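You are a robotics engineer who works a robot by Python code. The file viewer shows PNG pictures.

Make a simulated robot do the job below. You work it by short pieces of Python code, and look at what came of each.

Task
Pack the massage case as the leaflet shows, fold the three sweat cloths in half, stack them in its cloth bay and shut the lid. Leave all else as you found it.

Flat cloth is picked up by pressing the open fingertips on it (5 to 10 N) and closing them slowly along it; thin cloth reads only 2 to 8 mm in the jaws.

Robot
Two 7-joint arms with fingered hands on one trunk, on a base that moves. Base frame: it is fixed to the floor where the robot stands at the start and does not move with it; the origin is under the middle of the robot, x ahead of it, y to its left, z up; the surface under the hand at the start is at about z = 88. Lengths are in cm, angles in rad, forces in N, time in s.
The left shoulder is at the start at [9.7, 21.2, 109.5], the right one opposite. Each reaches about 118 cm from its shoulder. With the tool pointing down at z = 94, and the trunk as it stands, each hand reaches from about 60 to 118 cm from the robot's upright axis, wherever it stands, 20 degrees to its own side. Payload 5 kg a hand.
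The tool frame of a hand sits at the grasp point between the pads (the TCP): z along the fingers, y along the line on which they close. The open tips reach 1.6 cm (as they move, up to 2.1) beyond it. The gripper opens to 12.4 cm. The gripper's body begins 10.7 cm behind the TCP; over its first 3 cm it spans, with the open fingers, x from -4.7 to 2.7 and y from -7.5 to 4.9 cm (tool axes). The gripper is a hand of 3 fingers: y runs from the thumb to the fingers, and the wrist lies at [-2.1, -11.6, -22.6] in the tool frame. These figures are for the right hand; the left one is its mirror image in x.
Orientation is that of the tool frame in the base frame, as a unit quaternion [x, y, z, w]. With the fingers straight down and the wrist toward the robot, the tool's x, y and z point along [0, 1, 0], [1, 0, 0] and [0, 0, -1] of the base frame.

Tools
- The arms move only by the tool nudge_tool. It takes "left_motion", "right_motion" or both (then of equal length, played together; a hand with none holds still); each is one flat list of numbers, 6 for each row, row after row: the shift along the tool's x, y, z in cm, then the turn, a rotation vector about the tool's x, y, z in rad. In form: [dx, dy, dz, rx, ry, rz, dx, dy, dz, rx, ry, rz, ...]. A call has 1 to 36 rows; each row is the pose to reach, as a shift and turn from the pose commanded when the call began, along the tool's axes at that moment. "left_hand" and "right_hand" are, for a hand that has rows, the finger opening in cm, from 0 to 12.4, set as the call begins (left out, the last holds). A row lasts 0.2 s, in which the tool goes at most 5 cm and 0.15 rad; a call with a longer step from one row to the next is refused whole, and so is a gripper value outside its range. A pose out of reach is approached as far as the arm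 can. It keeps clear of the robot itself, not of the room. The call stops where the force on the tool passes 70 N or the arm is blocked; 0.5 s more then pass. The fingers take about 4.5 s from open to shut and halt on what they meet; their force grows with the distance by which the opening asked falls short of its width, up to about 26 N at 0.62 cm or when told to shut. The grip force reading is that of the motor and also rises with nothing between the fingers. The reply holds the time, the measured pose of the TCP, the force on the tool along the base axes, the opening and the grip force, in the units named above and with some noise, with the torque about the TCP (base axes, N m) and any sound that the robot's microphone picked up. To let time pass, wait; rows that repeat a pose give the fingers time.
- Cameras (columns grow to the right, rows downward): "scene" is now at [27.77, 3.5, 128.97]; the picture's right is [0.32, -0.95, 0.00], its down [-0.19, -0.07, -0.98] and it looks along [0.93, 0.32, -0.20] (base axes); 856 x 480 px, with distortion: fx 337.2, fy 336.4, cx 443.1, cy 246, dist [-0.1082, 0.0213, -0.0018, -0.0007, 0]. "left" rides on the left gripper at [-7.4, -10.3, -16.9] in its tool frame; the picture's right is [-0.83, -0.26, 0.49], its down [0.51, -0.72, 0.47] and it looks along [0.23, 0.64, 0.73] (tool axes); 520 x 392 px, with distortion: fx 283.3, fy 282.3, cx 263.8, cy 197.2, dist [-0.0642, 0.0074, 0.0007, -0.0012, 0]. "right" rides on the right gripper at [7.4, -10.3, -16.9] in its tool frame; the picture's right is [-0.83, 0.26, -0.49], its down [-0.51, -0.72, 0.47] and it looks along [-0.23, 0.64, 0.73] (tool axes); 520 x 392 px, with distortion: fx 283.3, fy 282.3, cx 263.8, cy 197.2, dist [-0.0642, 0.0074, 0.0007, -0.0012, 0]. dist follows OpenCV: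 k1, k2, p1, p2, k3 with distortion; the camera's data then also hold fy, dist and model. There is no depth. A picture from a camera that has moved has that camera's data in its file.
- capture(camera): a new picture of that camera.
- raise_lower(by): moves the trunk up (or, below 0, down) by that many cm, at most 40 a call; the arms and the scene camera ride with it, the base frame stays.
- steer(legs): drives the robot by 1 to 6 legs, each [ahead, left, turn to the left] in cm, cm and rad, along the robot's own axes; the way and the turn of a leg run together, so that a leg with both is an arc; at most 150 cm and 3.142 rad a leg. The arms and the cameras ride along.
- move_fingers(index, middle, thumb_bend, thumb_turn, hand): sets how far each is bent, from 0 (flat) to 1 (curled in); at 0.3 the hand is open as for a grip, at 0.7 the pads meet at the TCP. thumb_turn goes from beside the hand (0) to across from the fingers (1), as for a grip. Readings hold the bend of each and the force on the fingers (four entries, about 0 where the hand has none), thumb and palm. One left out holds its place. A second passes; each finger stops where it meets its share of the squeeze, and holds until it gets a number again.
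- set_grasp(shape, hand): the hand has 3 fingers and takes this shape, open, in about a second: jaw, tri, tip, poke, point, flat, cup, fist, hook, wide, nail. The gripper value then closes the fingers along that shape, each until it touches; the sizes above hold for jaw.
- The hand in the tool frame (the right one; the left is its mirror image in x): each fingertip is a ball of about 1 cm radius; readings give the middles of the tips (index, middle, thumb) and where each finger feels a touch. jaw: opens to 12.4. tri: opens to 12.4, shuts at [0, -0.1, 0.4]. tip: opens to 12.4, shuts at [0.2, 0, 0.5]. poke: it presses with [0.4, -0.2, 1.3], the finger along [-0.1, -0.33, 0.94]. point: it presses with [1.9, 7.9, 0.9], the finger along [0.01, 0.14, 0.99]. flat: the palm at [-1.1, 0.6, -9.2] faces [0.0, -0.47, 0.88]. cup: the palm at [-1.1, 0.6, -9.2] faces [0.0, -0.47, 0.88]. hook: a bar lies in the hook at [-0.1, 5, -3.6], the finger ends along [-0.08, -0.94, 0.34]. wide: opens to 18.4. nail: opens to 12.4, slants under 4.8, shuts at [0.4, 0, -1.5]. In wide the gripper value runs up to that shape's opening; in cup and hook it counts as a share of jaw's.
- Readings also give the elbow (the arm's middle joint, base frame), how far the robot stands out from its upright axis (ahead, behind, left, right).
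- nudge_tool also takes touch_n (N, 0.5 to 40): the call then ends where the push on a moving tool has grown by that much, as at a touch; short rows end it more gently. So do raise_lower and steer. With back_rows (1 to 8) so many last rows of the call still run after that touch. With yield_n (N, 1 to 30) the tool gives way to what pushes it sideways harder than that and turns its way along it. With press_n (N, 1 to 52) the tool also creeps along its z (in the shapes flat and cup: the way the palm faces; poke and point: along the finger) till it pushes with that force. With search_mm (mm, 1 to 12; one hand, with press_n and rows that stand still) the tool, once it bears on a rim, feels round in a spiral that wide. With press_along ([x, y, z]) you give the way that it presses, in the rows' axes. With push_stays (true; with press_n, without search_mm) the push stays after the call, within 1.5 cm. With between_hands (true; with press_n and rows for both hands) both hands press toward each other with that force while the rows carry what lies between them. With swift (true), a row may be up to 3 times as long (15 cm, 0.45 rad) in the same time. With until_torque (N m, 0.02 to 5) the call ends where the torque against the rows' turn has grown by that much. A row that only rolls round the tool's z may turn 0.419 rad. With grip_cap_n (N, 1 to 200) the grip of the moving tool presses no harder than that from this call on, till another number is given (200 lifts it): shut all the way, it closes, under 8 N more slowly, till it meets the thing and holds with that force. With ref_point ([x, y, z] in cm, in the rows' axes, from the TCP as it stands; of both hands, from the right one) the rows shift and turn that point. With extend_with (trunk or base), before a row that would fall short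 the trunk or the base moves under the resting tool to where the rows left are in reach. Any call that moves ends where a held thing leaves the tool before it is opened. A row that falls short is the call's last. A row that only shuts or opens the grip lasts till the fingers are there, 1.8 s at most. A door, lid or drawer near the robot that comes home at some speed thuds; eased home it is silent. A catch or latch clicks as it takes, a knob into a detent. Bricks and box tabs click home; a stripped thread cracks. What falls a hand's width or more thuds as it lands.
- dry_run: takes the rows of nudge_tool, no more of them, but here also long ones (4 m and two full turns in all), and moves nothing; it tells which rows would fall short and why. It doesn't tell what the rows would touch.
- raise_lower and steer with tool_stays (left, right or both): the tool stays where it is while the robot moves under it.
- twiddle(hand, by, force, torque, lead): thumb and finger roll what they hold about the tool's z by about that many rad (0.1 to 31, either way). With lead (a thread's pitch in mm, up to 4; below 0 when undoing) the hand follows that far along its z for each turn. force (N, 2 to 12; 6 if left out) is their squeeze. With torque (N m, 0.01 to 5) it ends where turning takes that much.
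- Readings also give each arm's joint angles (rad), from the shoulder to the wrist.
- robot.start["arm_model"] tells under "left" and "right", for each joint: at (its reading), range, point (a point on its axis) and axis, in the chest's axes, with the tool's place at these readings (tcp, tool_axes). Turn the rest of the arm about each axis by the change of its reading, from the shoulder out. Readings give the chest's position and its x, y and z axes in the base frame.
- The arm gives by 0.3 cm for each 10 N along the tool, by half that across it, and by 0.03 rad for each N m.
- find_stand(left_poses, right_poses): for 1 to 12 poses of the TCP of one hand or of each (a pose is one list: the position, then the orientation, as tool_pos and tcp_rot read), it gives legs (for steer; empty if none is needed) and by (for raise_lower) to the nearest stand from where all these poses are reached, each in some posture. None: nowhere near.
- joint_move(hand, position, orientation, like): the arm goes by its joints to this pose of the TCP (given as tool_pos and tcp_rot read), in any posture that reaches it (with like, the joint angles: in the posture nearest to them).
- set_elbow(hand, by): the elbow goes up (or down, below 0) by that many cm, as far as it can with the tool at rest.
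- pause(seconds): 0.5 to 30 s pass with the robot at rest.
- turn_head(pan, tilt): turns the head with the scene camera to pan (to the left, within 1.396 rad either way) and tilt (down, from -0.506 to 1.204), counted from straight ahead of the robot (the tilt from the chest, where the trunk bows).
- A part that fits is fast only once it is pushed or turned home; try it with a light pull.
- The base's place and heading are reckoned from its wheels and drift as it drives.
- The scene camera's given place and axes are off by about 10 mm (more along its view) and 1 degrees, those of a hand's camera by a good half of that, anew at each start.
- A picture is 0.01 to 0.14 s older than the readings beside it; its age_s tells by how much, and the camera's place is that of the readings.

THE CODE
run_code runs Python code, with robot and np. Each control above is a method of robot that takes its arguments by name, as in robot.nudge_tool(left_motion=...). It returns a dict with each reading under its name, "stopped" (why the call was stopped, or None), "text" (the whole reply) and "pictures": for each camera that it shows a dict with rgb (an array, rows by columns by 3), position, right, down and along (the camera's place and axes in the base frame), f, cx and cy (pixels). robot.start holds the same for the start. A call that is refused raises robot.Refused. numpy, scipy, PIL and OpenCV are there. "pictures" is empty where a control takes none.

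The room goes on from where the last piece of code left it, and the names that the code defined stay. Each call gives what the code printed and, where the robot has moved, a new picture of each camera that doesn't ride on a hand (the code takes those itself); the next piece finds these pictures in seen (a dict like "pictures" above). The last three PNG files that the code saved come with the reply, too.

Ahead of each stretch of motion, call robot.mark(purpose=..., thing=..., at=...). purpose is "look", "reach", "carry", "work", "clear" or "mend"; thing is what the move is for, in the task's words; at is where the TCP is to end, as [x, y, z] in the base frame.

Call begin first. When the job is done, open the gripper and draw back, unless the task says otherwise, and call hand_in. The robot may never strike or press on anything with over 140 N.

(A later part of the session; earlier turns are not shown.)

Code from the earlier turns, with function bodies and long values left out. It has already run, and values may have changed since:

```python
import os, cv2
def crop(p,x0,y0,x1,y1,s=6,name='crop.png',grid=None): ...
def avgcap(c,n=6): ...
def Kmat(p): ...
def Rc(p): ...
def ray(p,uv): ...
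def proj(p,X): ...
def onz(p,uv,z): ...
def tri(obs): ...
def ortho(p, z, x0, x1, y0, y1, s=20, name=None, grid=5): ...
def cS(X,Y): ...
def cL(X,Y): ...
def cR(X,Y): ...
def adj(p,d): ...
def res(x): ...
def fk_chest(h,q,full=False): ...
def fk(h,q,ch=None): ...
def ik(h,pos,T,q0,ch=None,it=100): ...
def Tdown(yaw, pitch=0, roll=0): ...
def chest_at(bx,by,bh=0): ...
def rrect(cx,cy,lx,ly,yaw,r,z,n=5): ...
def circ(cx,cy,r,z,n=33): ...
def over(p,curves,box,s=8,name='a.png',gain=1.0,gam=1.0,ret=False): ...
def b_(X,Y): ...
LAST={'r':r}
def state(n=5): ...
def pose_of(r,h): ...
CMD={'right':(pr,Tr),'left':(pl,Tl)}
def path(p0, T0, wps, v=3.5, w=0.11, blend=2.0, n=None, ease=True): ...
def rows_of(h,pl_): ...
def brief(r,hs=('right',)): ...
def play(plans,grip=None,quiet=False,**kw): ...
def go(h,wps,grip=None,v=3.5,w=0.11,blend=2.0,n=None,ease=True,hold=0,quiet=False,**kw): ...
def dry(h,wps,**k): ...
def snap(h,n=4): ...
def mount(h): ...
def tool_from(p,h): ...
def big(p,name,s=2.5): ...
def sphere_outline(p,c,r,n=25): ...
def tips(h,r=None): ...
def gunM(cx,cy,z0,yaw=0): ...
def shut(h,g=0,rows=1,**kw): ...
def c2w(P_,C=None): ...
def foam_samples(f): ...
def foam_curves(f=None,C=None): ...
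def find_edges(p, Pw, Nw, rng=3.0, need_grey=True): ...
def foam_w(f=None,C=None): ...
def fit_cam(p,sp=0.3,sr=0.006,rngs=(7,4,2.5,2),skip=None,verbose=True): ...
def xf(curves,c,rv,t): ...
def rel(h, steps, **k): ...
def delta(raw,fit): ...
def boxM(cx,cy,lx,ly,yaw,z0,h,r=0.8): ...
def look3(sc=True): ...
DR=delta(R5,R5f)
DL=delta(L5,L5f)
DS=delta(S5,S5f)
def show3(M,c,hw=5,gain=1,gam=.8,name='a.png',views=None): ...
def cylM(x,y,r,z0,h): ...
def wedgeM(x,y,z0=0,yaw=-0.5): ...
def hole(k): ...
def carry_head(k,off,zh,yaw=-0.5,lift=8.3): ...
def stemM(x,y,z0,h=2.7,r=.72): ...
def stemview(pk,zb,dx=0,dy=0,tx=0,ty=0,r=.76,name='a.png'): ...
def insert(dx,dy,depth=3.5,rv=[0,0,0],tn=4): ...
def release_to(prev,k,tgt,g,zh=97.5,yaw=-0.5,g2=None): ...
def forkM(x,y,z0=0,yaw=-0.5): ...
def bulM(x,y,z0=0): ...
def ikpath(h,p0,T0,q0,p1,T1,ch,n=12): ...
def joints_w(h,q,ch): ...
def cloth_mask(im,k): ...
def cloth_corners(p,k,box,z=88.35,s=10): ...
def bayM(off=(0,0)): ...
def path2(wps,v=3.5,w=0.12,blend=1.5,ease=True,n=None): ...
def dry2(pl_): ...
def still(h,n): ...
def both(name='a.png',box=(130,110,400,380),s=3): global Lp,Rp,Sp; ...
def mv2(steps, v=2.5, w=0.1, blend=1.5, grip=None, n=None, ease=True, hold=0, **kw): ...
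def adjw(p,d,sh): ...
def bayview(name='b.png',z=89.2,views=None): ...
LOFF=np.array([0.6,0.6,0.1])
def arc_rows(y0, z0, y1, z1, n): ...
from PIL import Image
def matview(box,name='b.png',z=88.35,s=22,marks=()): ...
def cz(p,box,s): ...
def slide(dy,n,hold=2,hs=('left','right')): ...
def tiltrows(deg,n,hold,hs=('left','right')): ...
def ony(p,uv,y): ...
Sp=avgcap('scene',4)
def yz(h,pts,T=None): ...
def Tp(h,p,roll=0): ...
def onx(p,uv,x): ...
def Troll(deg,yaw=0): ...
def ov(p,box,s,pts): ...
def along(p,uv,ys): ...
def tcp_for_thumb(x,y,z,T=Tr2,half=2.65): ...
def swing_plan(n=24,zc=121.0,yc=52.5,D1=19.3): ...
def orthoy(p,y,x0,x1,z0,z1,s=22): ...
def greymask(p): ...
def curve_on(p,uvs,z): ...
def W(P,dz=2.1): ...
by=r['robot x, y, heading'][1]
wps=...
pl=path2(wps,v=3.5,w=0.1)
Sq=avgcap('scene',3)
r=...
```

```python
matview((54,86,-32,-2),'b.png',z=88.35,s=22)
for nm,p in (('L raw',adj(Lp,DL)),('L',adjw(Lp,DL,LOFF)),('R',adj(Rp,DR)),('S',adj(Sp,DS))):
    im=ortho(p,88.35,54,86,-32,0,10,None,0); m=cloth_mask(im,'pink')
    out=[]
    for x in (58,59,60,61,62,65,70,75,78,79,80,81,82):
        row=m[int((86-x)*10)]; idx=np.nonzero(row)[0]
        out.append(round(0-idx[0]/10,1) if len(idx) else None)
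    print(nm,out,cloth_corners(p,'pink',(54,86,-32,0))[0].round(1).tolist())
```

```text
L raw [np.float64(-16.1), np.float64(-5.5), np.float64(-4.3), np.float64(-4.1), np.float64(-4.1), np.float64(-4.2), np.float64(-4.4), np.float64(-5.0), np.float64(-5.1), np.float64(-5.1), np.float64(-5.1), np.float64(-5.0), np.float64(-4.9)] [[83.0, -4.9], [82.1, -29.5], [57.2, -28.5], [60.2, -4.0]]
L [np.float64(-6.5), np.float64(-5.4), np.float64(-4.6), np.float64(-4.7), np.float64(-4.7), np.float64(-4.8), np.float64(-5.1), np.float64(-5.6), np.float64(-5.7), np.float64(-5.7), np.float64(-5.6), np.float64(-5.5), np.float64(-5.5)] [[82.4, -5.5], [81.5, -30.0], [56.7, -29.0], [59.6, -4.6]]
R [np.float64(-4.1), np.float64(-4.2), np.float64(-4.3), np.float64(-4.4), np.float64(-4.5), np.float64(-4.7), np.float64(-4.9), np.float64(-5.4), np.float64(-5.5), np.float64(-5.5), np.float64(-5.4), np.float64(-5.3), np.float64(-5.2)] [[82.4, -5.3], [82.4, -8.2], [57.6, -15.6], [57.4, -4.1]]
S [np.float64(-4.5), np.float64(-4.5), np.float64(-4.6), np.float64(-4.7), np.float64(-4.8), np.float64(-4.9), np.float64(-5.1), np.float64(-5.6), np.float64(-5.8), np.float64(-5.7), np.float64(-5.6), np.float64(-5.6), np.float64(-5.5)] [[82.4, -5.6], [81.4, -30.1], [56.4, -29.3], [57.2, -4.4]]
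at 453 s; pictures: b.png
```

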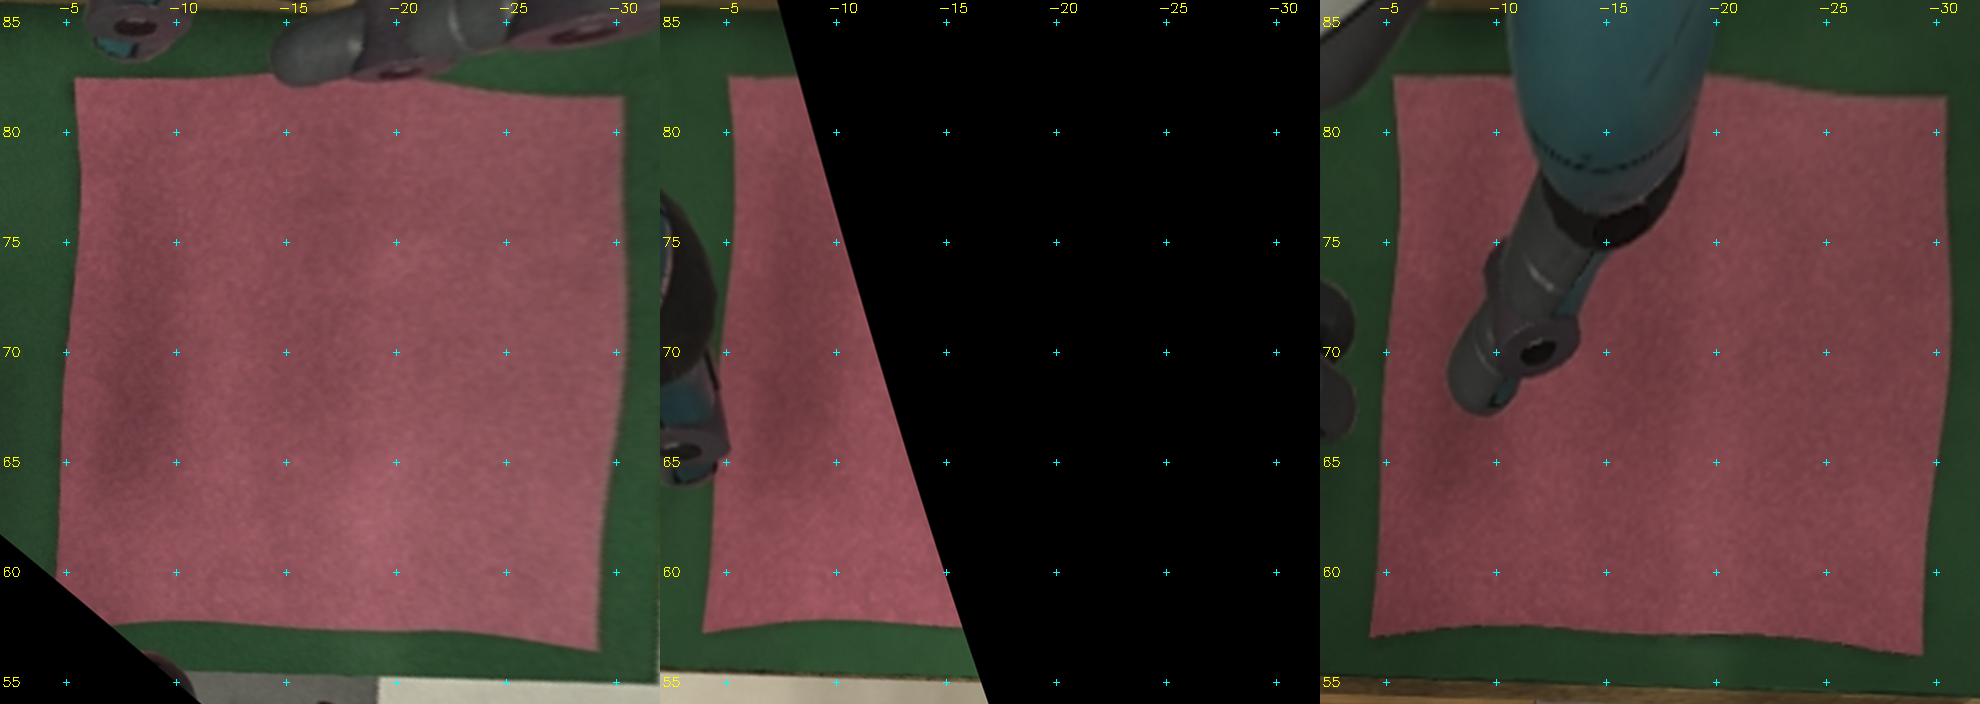

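```python
robot.mark(purpose='reach',thing='pink sweat cloth',at=[59.8,-6.85,89.6])
wps={'right':[((59.9,-6.7,94),Tp('right',0)),((59.8,-6.85,90.3),Tp('right',0))],
     'left':[((80.4,-7.4,94),Tp('left',0)),((80.4,-7.68,90.3),Tp('left',0))]}
pl=path2(wps,v=2.0,w=0.1,blend=1.0); r=play(pl); print(r['right_elbow'],r['left_elbow'])
r=play({h:still(h,3) for h in ('left','right')},press_n=8)
print(tips('left').round(2),tips('right').round(2))
both(); matview((54,86,-24,4),'b.png',z=88.35,s=22,marks=[t[:2] for t in tips('right')]+[t[:2]-LOFF[:2] for t in tips('left')])
```

```text
right t 455.3 pos [59.82 -6.96 90.32] yaw 90.2 z [-0. -0. -1.] F [0.4, 0.0, 0.2] M [-0.02, 0.06, 0.03] gap 2.62 grip 0.0 ff [0.1, 0.0, 0.0, 0.0, 0.0, 0.0] 
   tips [[0.97, 2.31, 0.48], [-1.62, 2.28, 0.53], [0.05, -2.45, 0.44]] q [2.382, 0.894, -1.688, 2.475, 1.681, -0.852, -0.012]
left t 455.3 pos [80.42 -7.75 90.3 ] yaw -90.2 z [ 0.  0. -1.] F [-0.7, 0.1, 0.2] M [-0.01, -0.12, 0.07] gap 2.42 grip 0.0 ff [0.0, 0.1, 0.0, 0.1, 0.0, 0.0] 
   tips [[-0.86, 2.33, 0.51], [1.66, 2.25, 0.53], [-0.07, -2.38, 0.37]] q [1.88, 0.668, -1.119, 1.958, 1.653, -1.288, -0.354]
   ["left joints allow a turn about the tool's z of: [2.793, -3.491]", "right joints allow a turn about the tool's z of: [0.0, -3.491]"]
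[58.19, -62.61, 115.8] [64.6, 41.89, 99.3]
left t 456.4 pos [80.43 -7.75 89.66] yaw -90.2 z [ 0.  0. -1.] F [-0.5, -0.1, 4.8] M [0.02, -0.16, 0.13] gap 2.55 grip 0.0 ff [0.5, 0.0, 0.0, 0.0, 0.8, 0.0] 
   tips [[-0.86, 2.33, 0.51], [1.66, 2.25, 0.53], [-0.07, -2.38, 0.37]] q [1.871, 0.67, -1.122, 1.958, 1.644, -1.283, -0.358]
right t 456.4 pos [59.78 -6.94 89.58] yaw 90.2 z [-0. -0. -1.] F [0.3, 0.2, 1.5] M [0.01, -0.04, -0.04] gap 2.65 grip 0.2 ff [0.0, 0.1, 0.0, 0.0, 0.1, 0.0] 
   tips [[0.97, 2.31, 0.48], [-1.62, 2.28, 0.53], [0.05, -2.45, 0.44]] q [2.368, 0.894, -1.696, 2.477, 1.658, -0.845, -0.009]
   ["left joints allow a turn about the tool's z of: [2.793, -2.967]", "right joints allow a turn about the tool's z of: [0.0, -3.491]", 'left_touch: [[-1.24, 2.36, 1.72], -, [-0.47, -2.85, 1.71]]']
[[ 79.56 -10.07  89.14]
 [ 82.08 -10.    89.13]
 [ 80.37  -5.37  89.3 ]] [[58.8  -4.63 89.1 ]
 [61.39 -4.65 89.05]
 [59.74 -9.39 89.14]]
at 456 s; pictures: scene, a.png, b.png
```

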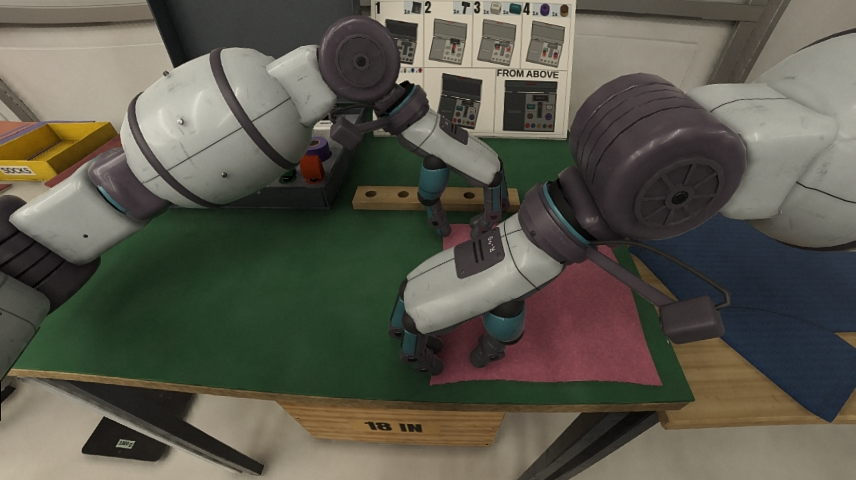

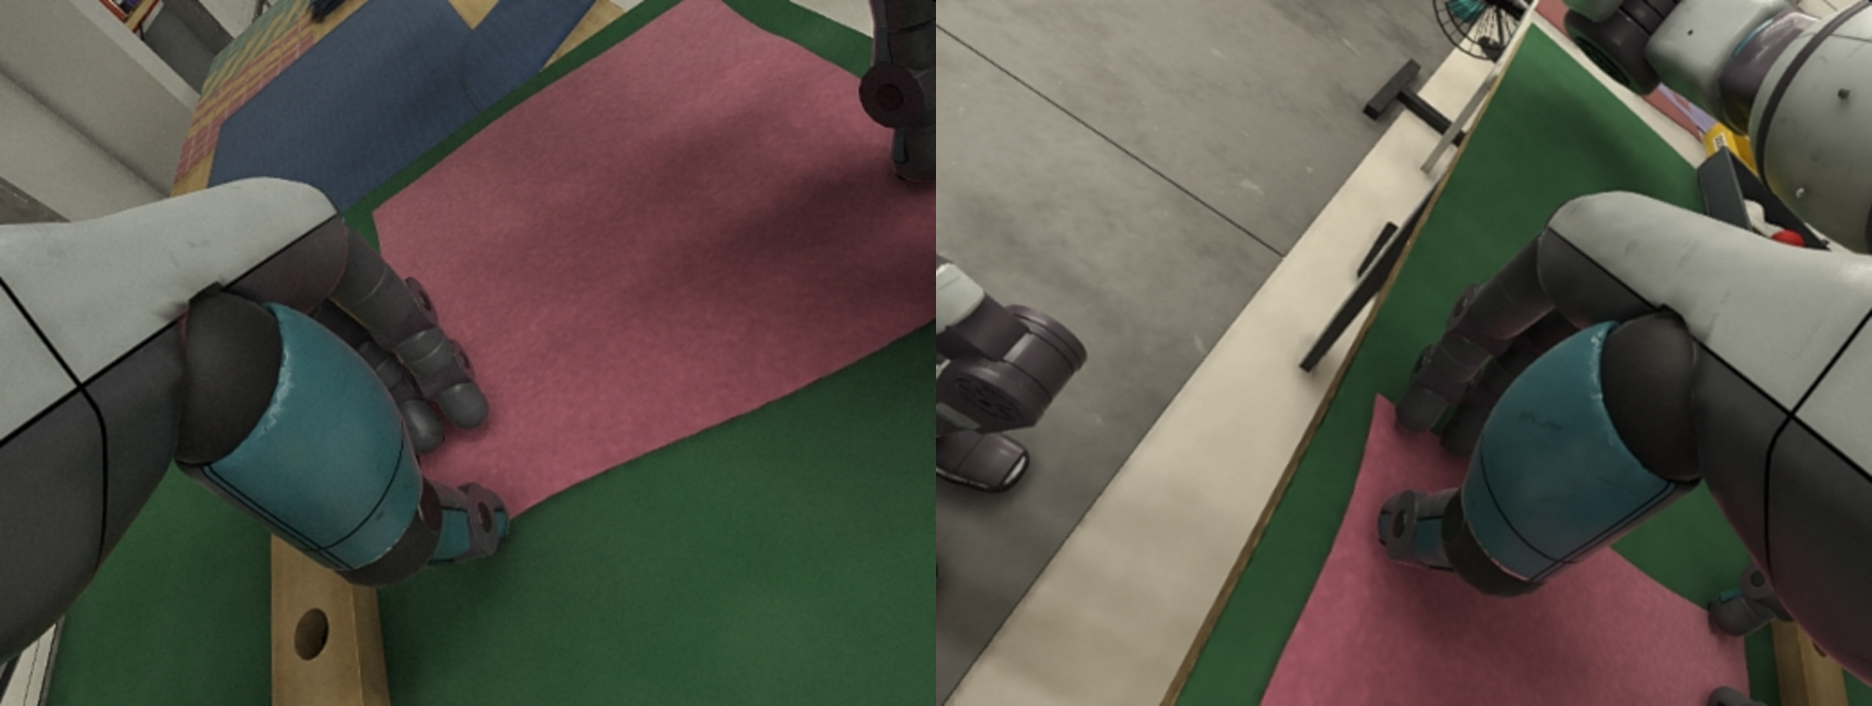

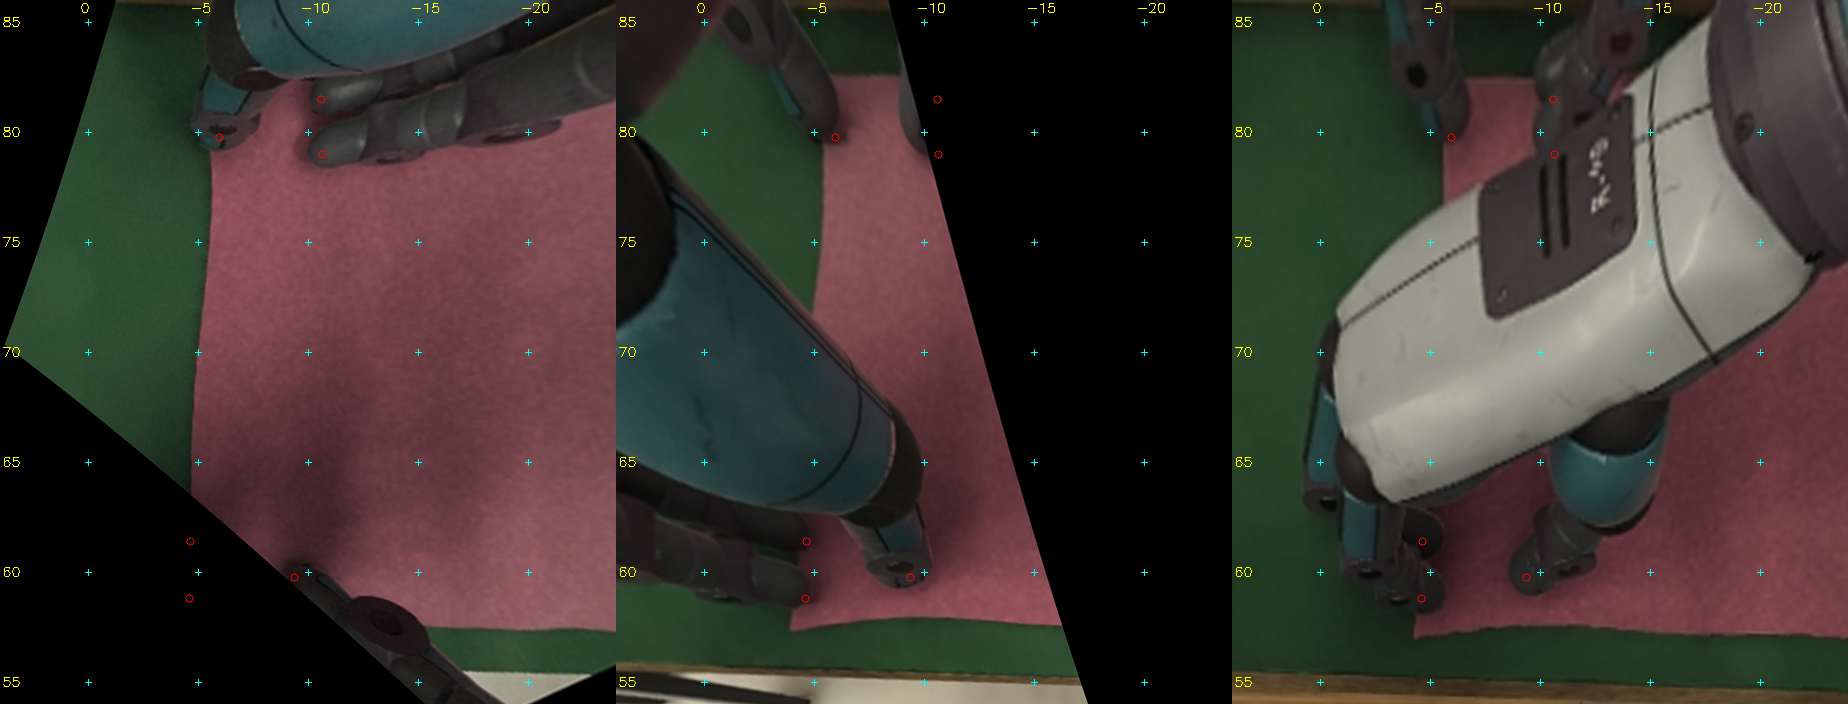

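```python
r=play({h:still(h,4) for h in ('left','right')},press_n=8)
if min(r['left_contact_force'][2],r['right_contact_force'][2])>4.5:
    r=play({h:still(h,6) for h in ('left','right')},grip=0,press_n=6,grip_cap_n=20)
both(); matview((54,86,-24,4),'b.png',z=88.35,s=22)
Image.fromarray(np.hstack([cz(Lp,(200,180,360,320),6),cz(Rp,(200,180,360,320),6)])).save('c.png')
```

```text
left t 457.7 pos [80.45 -7.9  89.56] yaw -90.1 z [ 0. -0. -1.] F [0.6, -3.8, 6.1] M [-0.16, -0.02, 0.06] gap 2.76 grip 7.7 ff [1.2, 0.1, 0.1, 0.1, 0.0, 0.0] 
   tips [[-0.8, 2.07, 0.4], [1.55, 2.12, 0.33], [-0.12, -1.68, 0.08]] q [1.868, 0.67, -1.122, 1.958, 1.642, -1.278, -0.358]
right t 457.7 pos [59.77 -6.95 89.53] yaw 90.1 z [-0.  0. -1.] F [0.9, 1.0, 7.9] M [0.02, -0.02, -0.03] gap 2.74 grip 0.0 ff [0.0, 0.1, 0.0, 0.1, 0.6, 0.1] 
   tips [[0.81, 2.3, 0.51], [-1.62, 2.28, 0.53], [0.05, -2.45, 0.44]] q [2.367, 0.894, -1.696, 2.477, 1.655, -0.845, -0.007]
   ["left joints allow a turn about the tool's z of: [2.793, -2.967]", "right joints allow a turn about the tool's z of: [0.0, -3.491]", 'left_touch: [[-1.41, 2.22, 1.51], -, -]', 'right_touch: [-, -, [0.52, -2.83, 1.52]]']
left t 460.2 pos [80.31 -7.78 89.51] yaw -90.2 z [ 0. -0. -1.] F [-1.4, 0.6, 2.0] M [-0.04, 0.0, 0.0] gap 0.51 grip 20.4 ff [0.0, 0.0, 0.0, 0.1, 0.0, 0.0] 
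   tips [[-0.84, 0.92, 0.29], [1.61, 0.68, 0.22], [0.09, -0.23, -0.12]] q [1.866, 0.672, -1.121, 1.962, 1.642, -1.278, -0.358]
right t 460.2 pos [59.74 -6.89 89.53] yaw 90.2 z [-0.  0. -1.] F [-0.4, 0.8, 7.6] M [-0.01, 0.1, 0.04] gap 0.0 grip 0.0 ff [0.0, 0.0, 0.0, 0.1, 0.0, 0.0] 
   tips [[0.82, 1.23, 0.56], [-1.52, 0.2, 0.53], [0.04, -0.73, 0.31]] q [2.367, 0.894, -1.695, 2.477, 1.656, -0.845, -0.007]
  STOPPED: stopped in row 1 (right hand): the held thing left the tool; the commanded pose is now the measured one
   ["left joints allow a turn about the tool's z of: [2.793, -2.967]", "right joints allow a turn about the tool's z of: [0.0, -3.491]", 'stopped in row 1 (right hand): the held thing left the tool; the commanded pose is now the measured one']
at 460 s; pictures: scene, a.png, b.png, c.png
```

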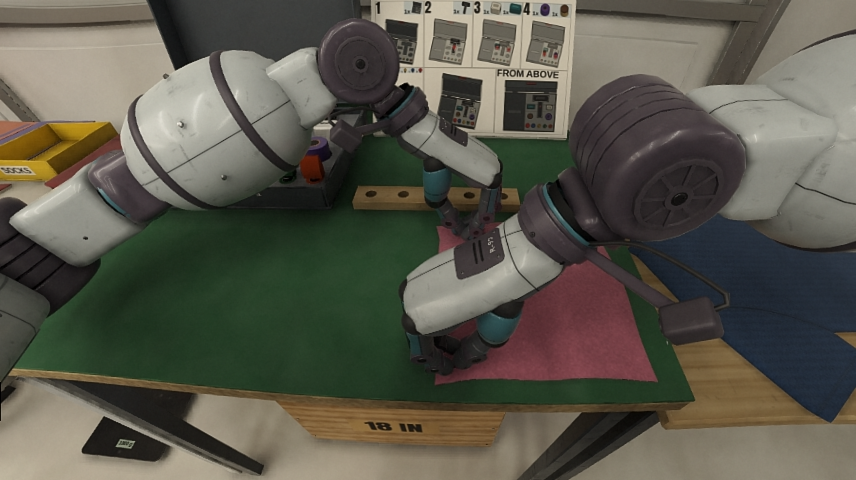

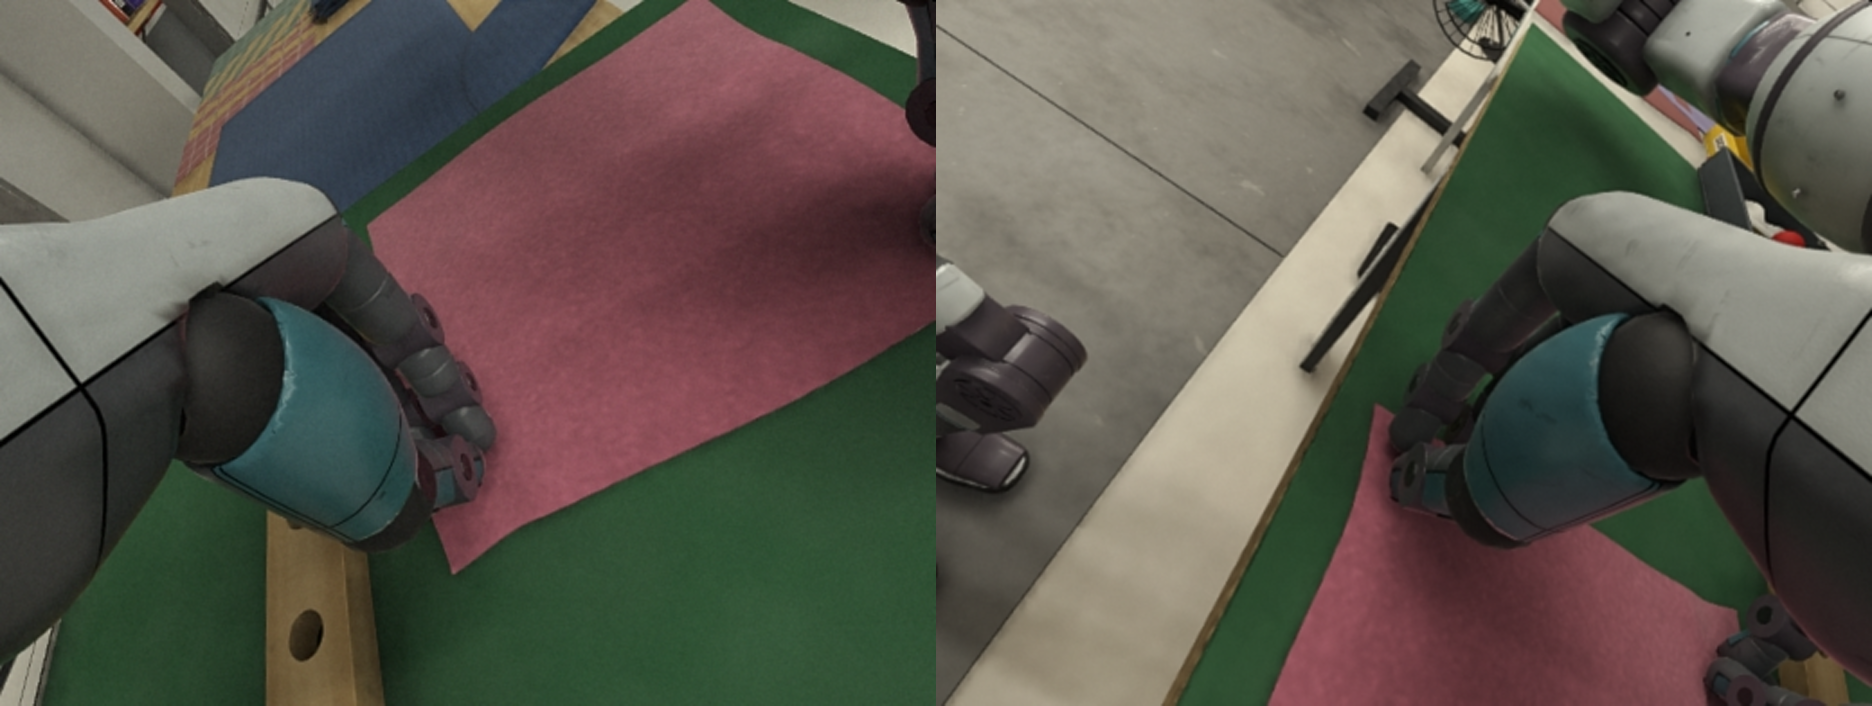

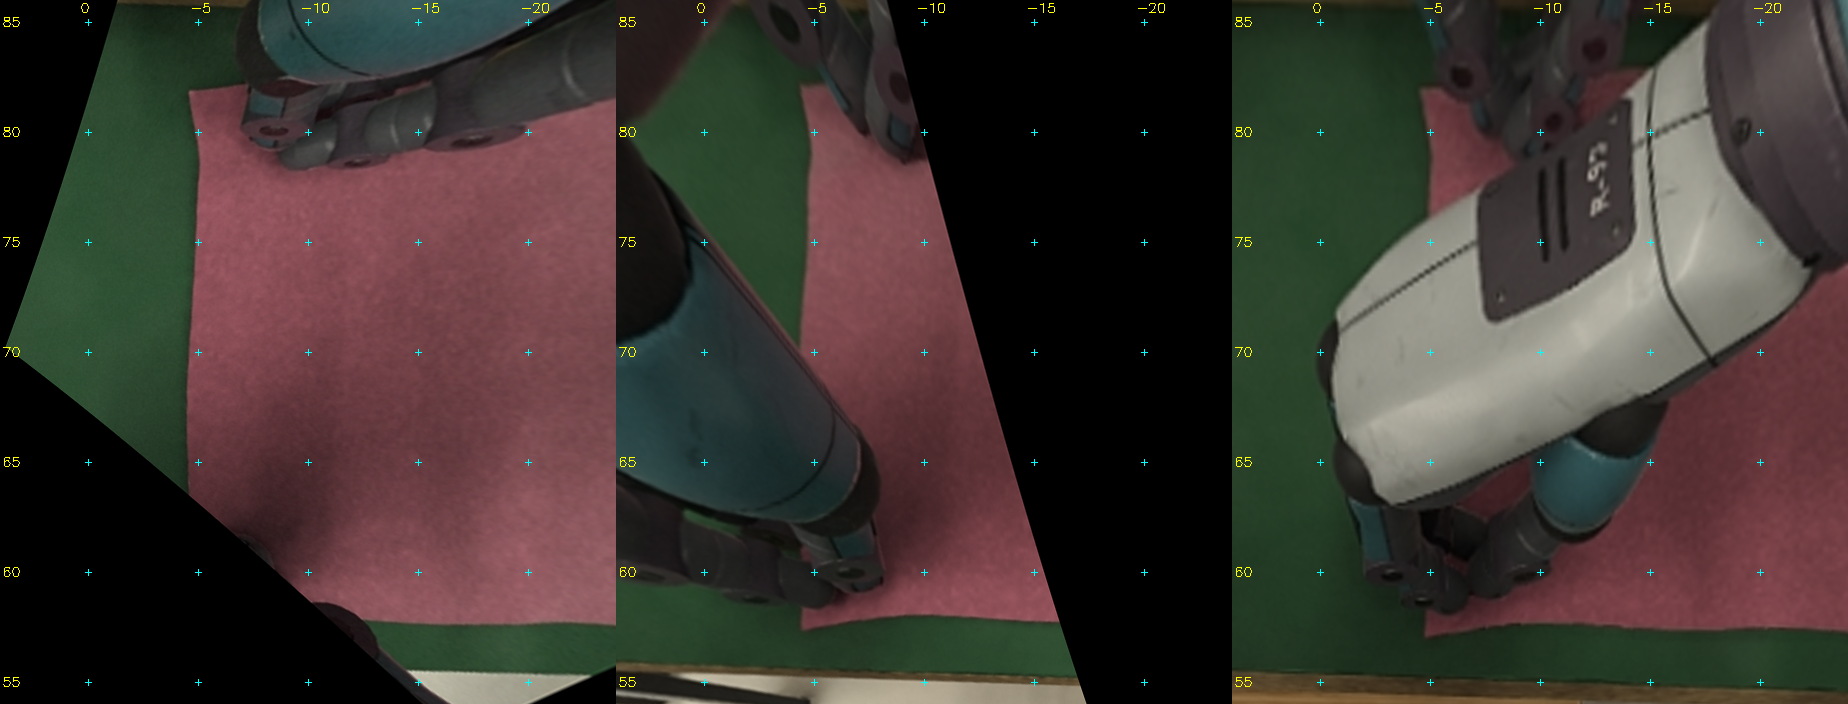

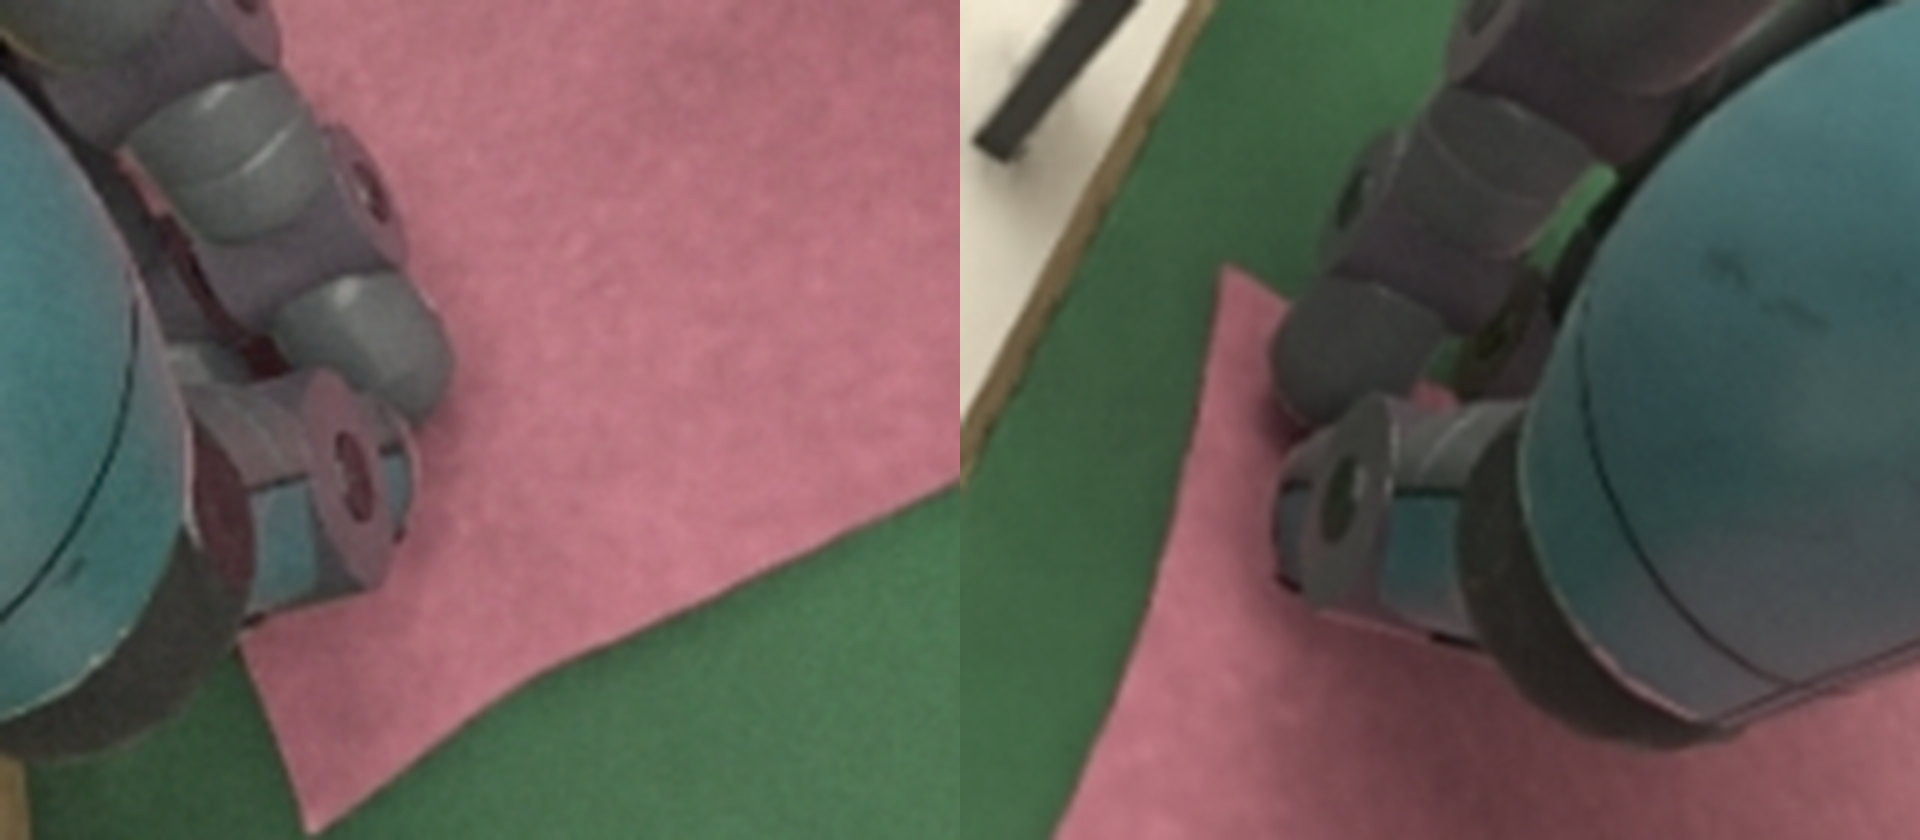

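```python
robot.mark(purpose='mend',thing='pink sweat cloth',at=[59.8,-6.7,91.0])
pl={}
for h,tg in (('right',(59.8,-6.7,91.0)),('left',(80.4,-6.9,91.0))):
    p0,T0=CMD[h]; T1=Tp(h,0)
    pl[h]=[(p0+[0,0,0.9],T1),(p0+[0,0,1.4],T1)]+path(p0+[0,0,1.4],T1,[(tg,T1)],1,0.1,0,5)
r=play(pl,grip=4.5,grip_cap_n=200)
print(tips('left').round(2),tips('right').round(2))
both(); matview((54,86,-24,4),'b.png',z=88.35,s=22,marks=[t[:2] for t in tips('right')]+[t[:2]-LOFF[:2] for t in tips('left')])
def hem(xs=(58,59,60,61,62,65,70,75,78,79,80,81,82)):
  for nm,p in (('L raw',adj(Lp,DL)),('R',adj(Rp,DR)),('S',adj(Sp,DS))):
    im=ortho(p,88.35,54,86,-32,4,10,None,0); m=cloth_mask(im,'pink')
    out=[]
    for x in xs:
        idx=np.nonzero(m[int((86-x)*10)])[0]
        out.append(float(round(4-idx[0]/10,1)) if len(idx) else None)
    print(nm,out)
hem()
```

```text
right t 462.0 pos [59.84 -6.69 90.75] yaw 90.2 z [-0. -0. -1.] F [0.3, -0.2, -0.2] M [0.05, 0.05, 0.02] gap 4.44 grip 0.1 ff [0.0, 0.1, 0.0, 0.0, 0.1, 0.0] 
   tips [[0.72, 3.23, 0.46], [-1.52, 3.22, 0.48], [0.02, -3.38, 0.37]] q [2.379, 0.887, -1.672, 2.471, 1.686, -0.86, -0.005]
left t 462.0 pos [80.47 -6.94 90.91] yaw -90.2 z [ 0. -0. -1.] F [-0.5, -0.2, 0.1] M [0.04, -0.08, 0.05] gap 4.37 grip 0.1 ff [0.0, 0.0, 0.1, 0.1, 0.0, 0.0] 
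   tips [[-0.74, 3.2, 0.46], [1.57, 3.14, 0.48], [0.01, -3.33, 0.37]] q [1.876, 0.681, -1.101, 1.962, 1.665, -1.297, -0.363]
   ["left joints allow a turn about the tool's z of: [2.793, -3.491]", "right joints allow a turn about the tool's z of: [0.0, -3.491]"]
[[ 79.72 -10.14  90.45]
 [ 82.03 -10.09  90.44]
 [ 80.49  -3.61  90.53]] [[ 59.11  -3.46  90.29]
 [ 61.35  -3.46  90.27]
 [ 59.83 -10.07  90.38]]
L raw [-24.7, -8.9, -7.8, -6.7, -5.8, -11.4, -4.0, -4.4, -4.5, -4.5, -4.5, -5.5, -6.1]
R [-4.2, -4.3, -4.3, -4.4, -6.2, -11.9, -7.3, -4.8, -4.9, -5.0, -4.9, -4.7, -4.6]
S [-4.6, -5.1, -6.8, -7.6, -13.6, -16.2, -17.1, -23.0, None, None, -5.1, -5.0, -6.0]
at 462 s; pictures: scene, a.png, b.png
```

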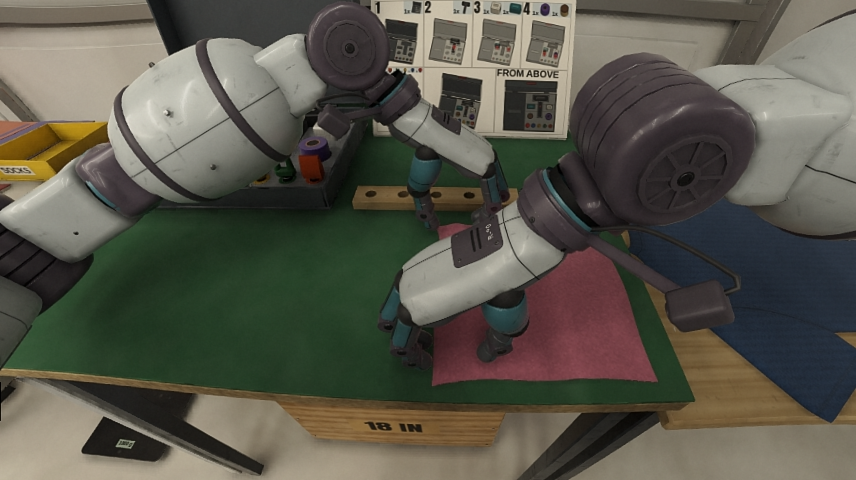

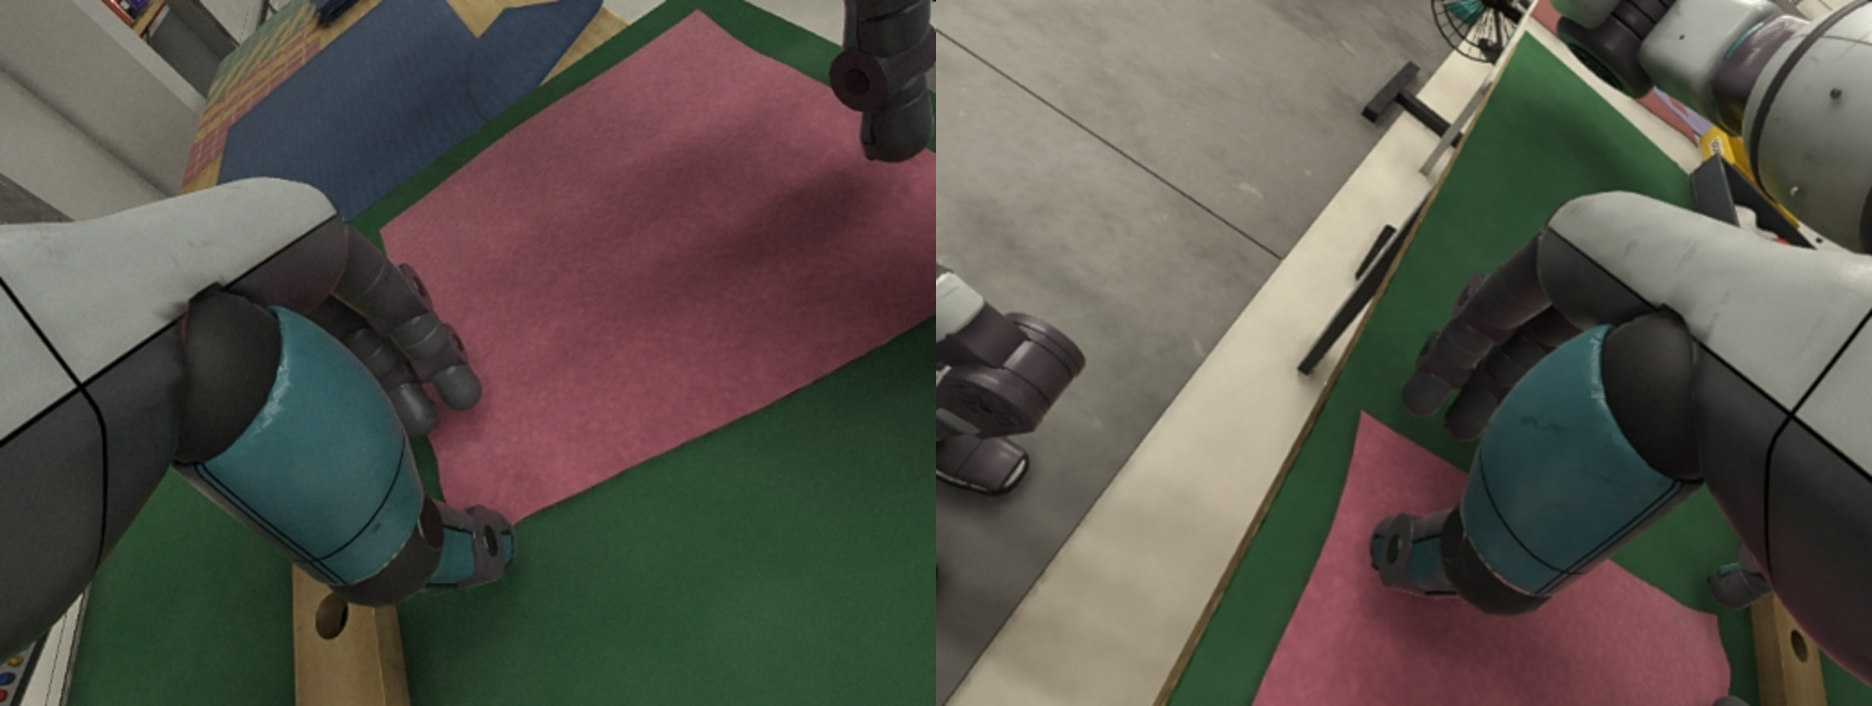

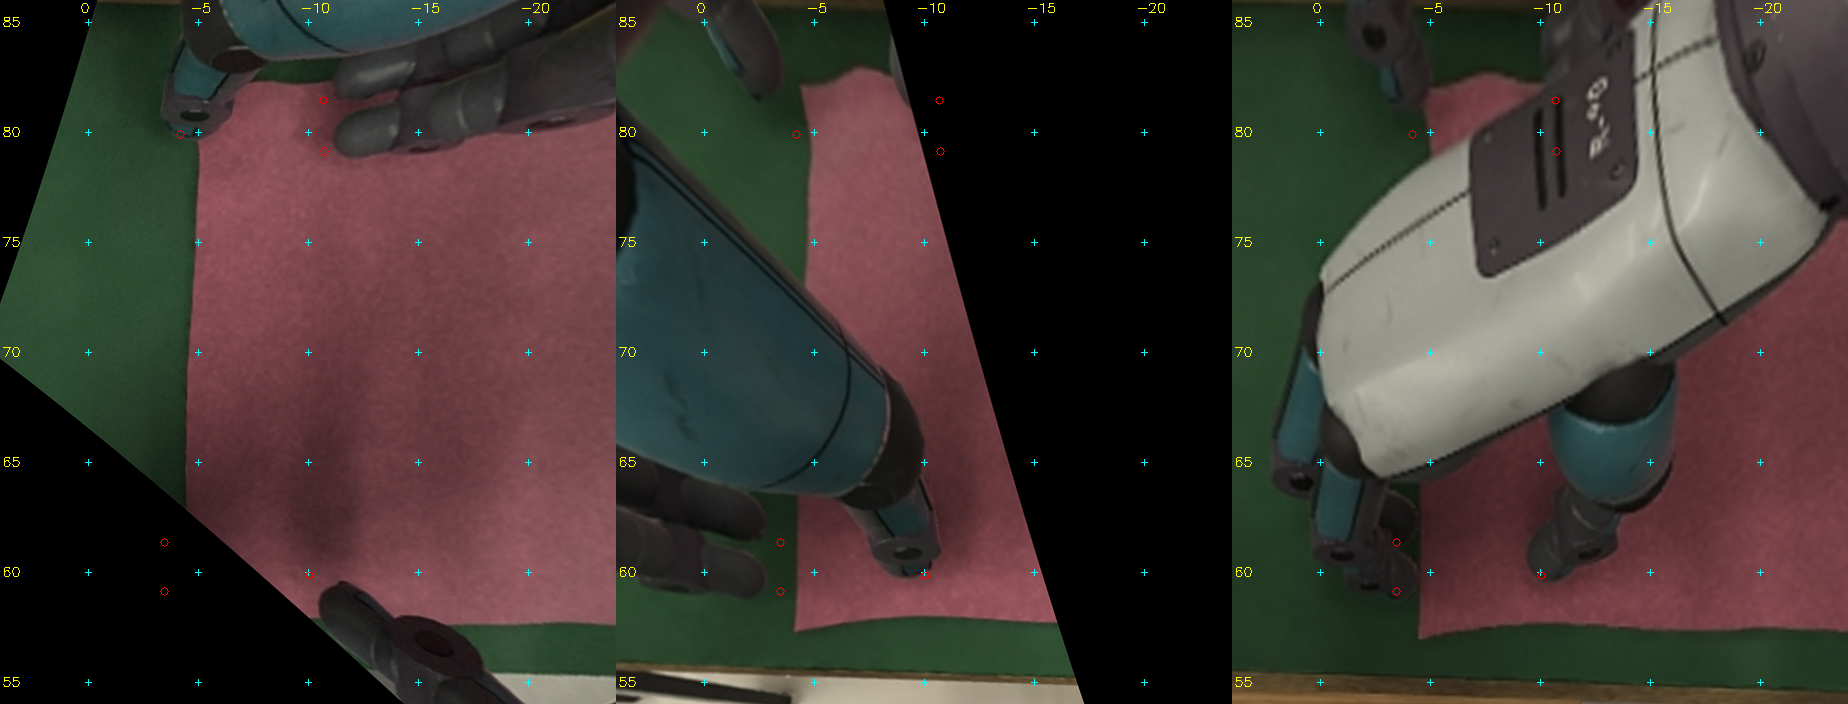

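```python
robot.mark(purpose='reach',thing='pink sweat cloth',at=[59.8,-6.8,89.5])
T=Tp('right',0)
r=play({'right':[(np.array([59.8,-6.78,90.0]),T),(np.array([59.8,-6.78,89.65]),T)]},quiet=True)
r=play({'right':still('right',5)},press_n=8)
if r['right_contact_force'][2]>4.5:
    r=play({'right':still('right',8)},grip=0,press_n=7,grip_cap_n=20)
both(); matview((54,86,-24,4),'b.png',z=88.35,s=22)
Image.fromarray(np.hstack([cz(Sp,(390,300,510,405),8),cz(Rp,(200,180,360,320),6)])).save('c.png')
```

```text
right t 464.0 pos [59.82 -6.8  89.53] yaw 89.7 z [-0. -0. -1.] F [0.4, -0.2, 6.6] M [-0.09, 0.04, 0.03] gap 4.53 grip 0.1 ff [2.6, 0.0, 0.0, 0.0, 0.1, 0.1] 
   tips [[0.72, 3.23, 0.46], [-1.52, 3.22, 0.48], [0.02, -3.38, 0.37]] q [2.358, 0.888, -1.686, 2.477, 1.642, -0.855, 0.012]
   ["right joints allow a turn about the tool's z of: [0.0, -3.491]", 'right_touch: [[1.28, 3.41, 1.63], -, -]']
right t 467.9 pos [59.78 -6.83 89.3 ] yaw 89.7 z [-0.   -0.01 -1.  ] F [-0.2, -3.0, 6.7] M [-0.19, -0.02, -0.01] gap 0.0 grip 20.3 ff [0.0, 0.0, 0.0, 0.1, 0.0, 0.0] 
   tips [[0.44, -0.15, 0.25], [-1.56, -0.46, 0.21], [-0.26, -1.51, 0.1]] q [2.353, 0.888, -1.686, 2.478, 1.635, -0.857, 0.016]
   ["right joints allow a turn about the tool's z of: [0.0, -3.491]"]
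at 468 s; pictures: scene, a.png, b.png, c.png
```

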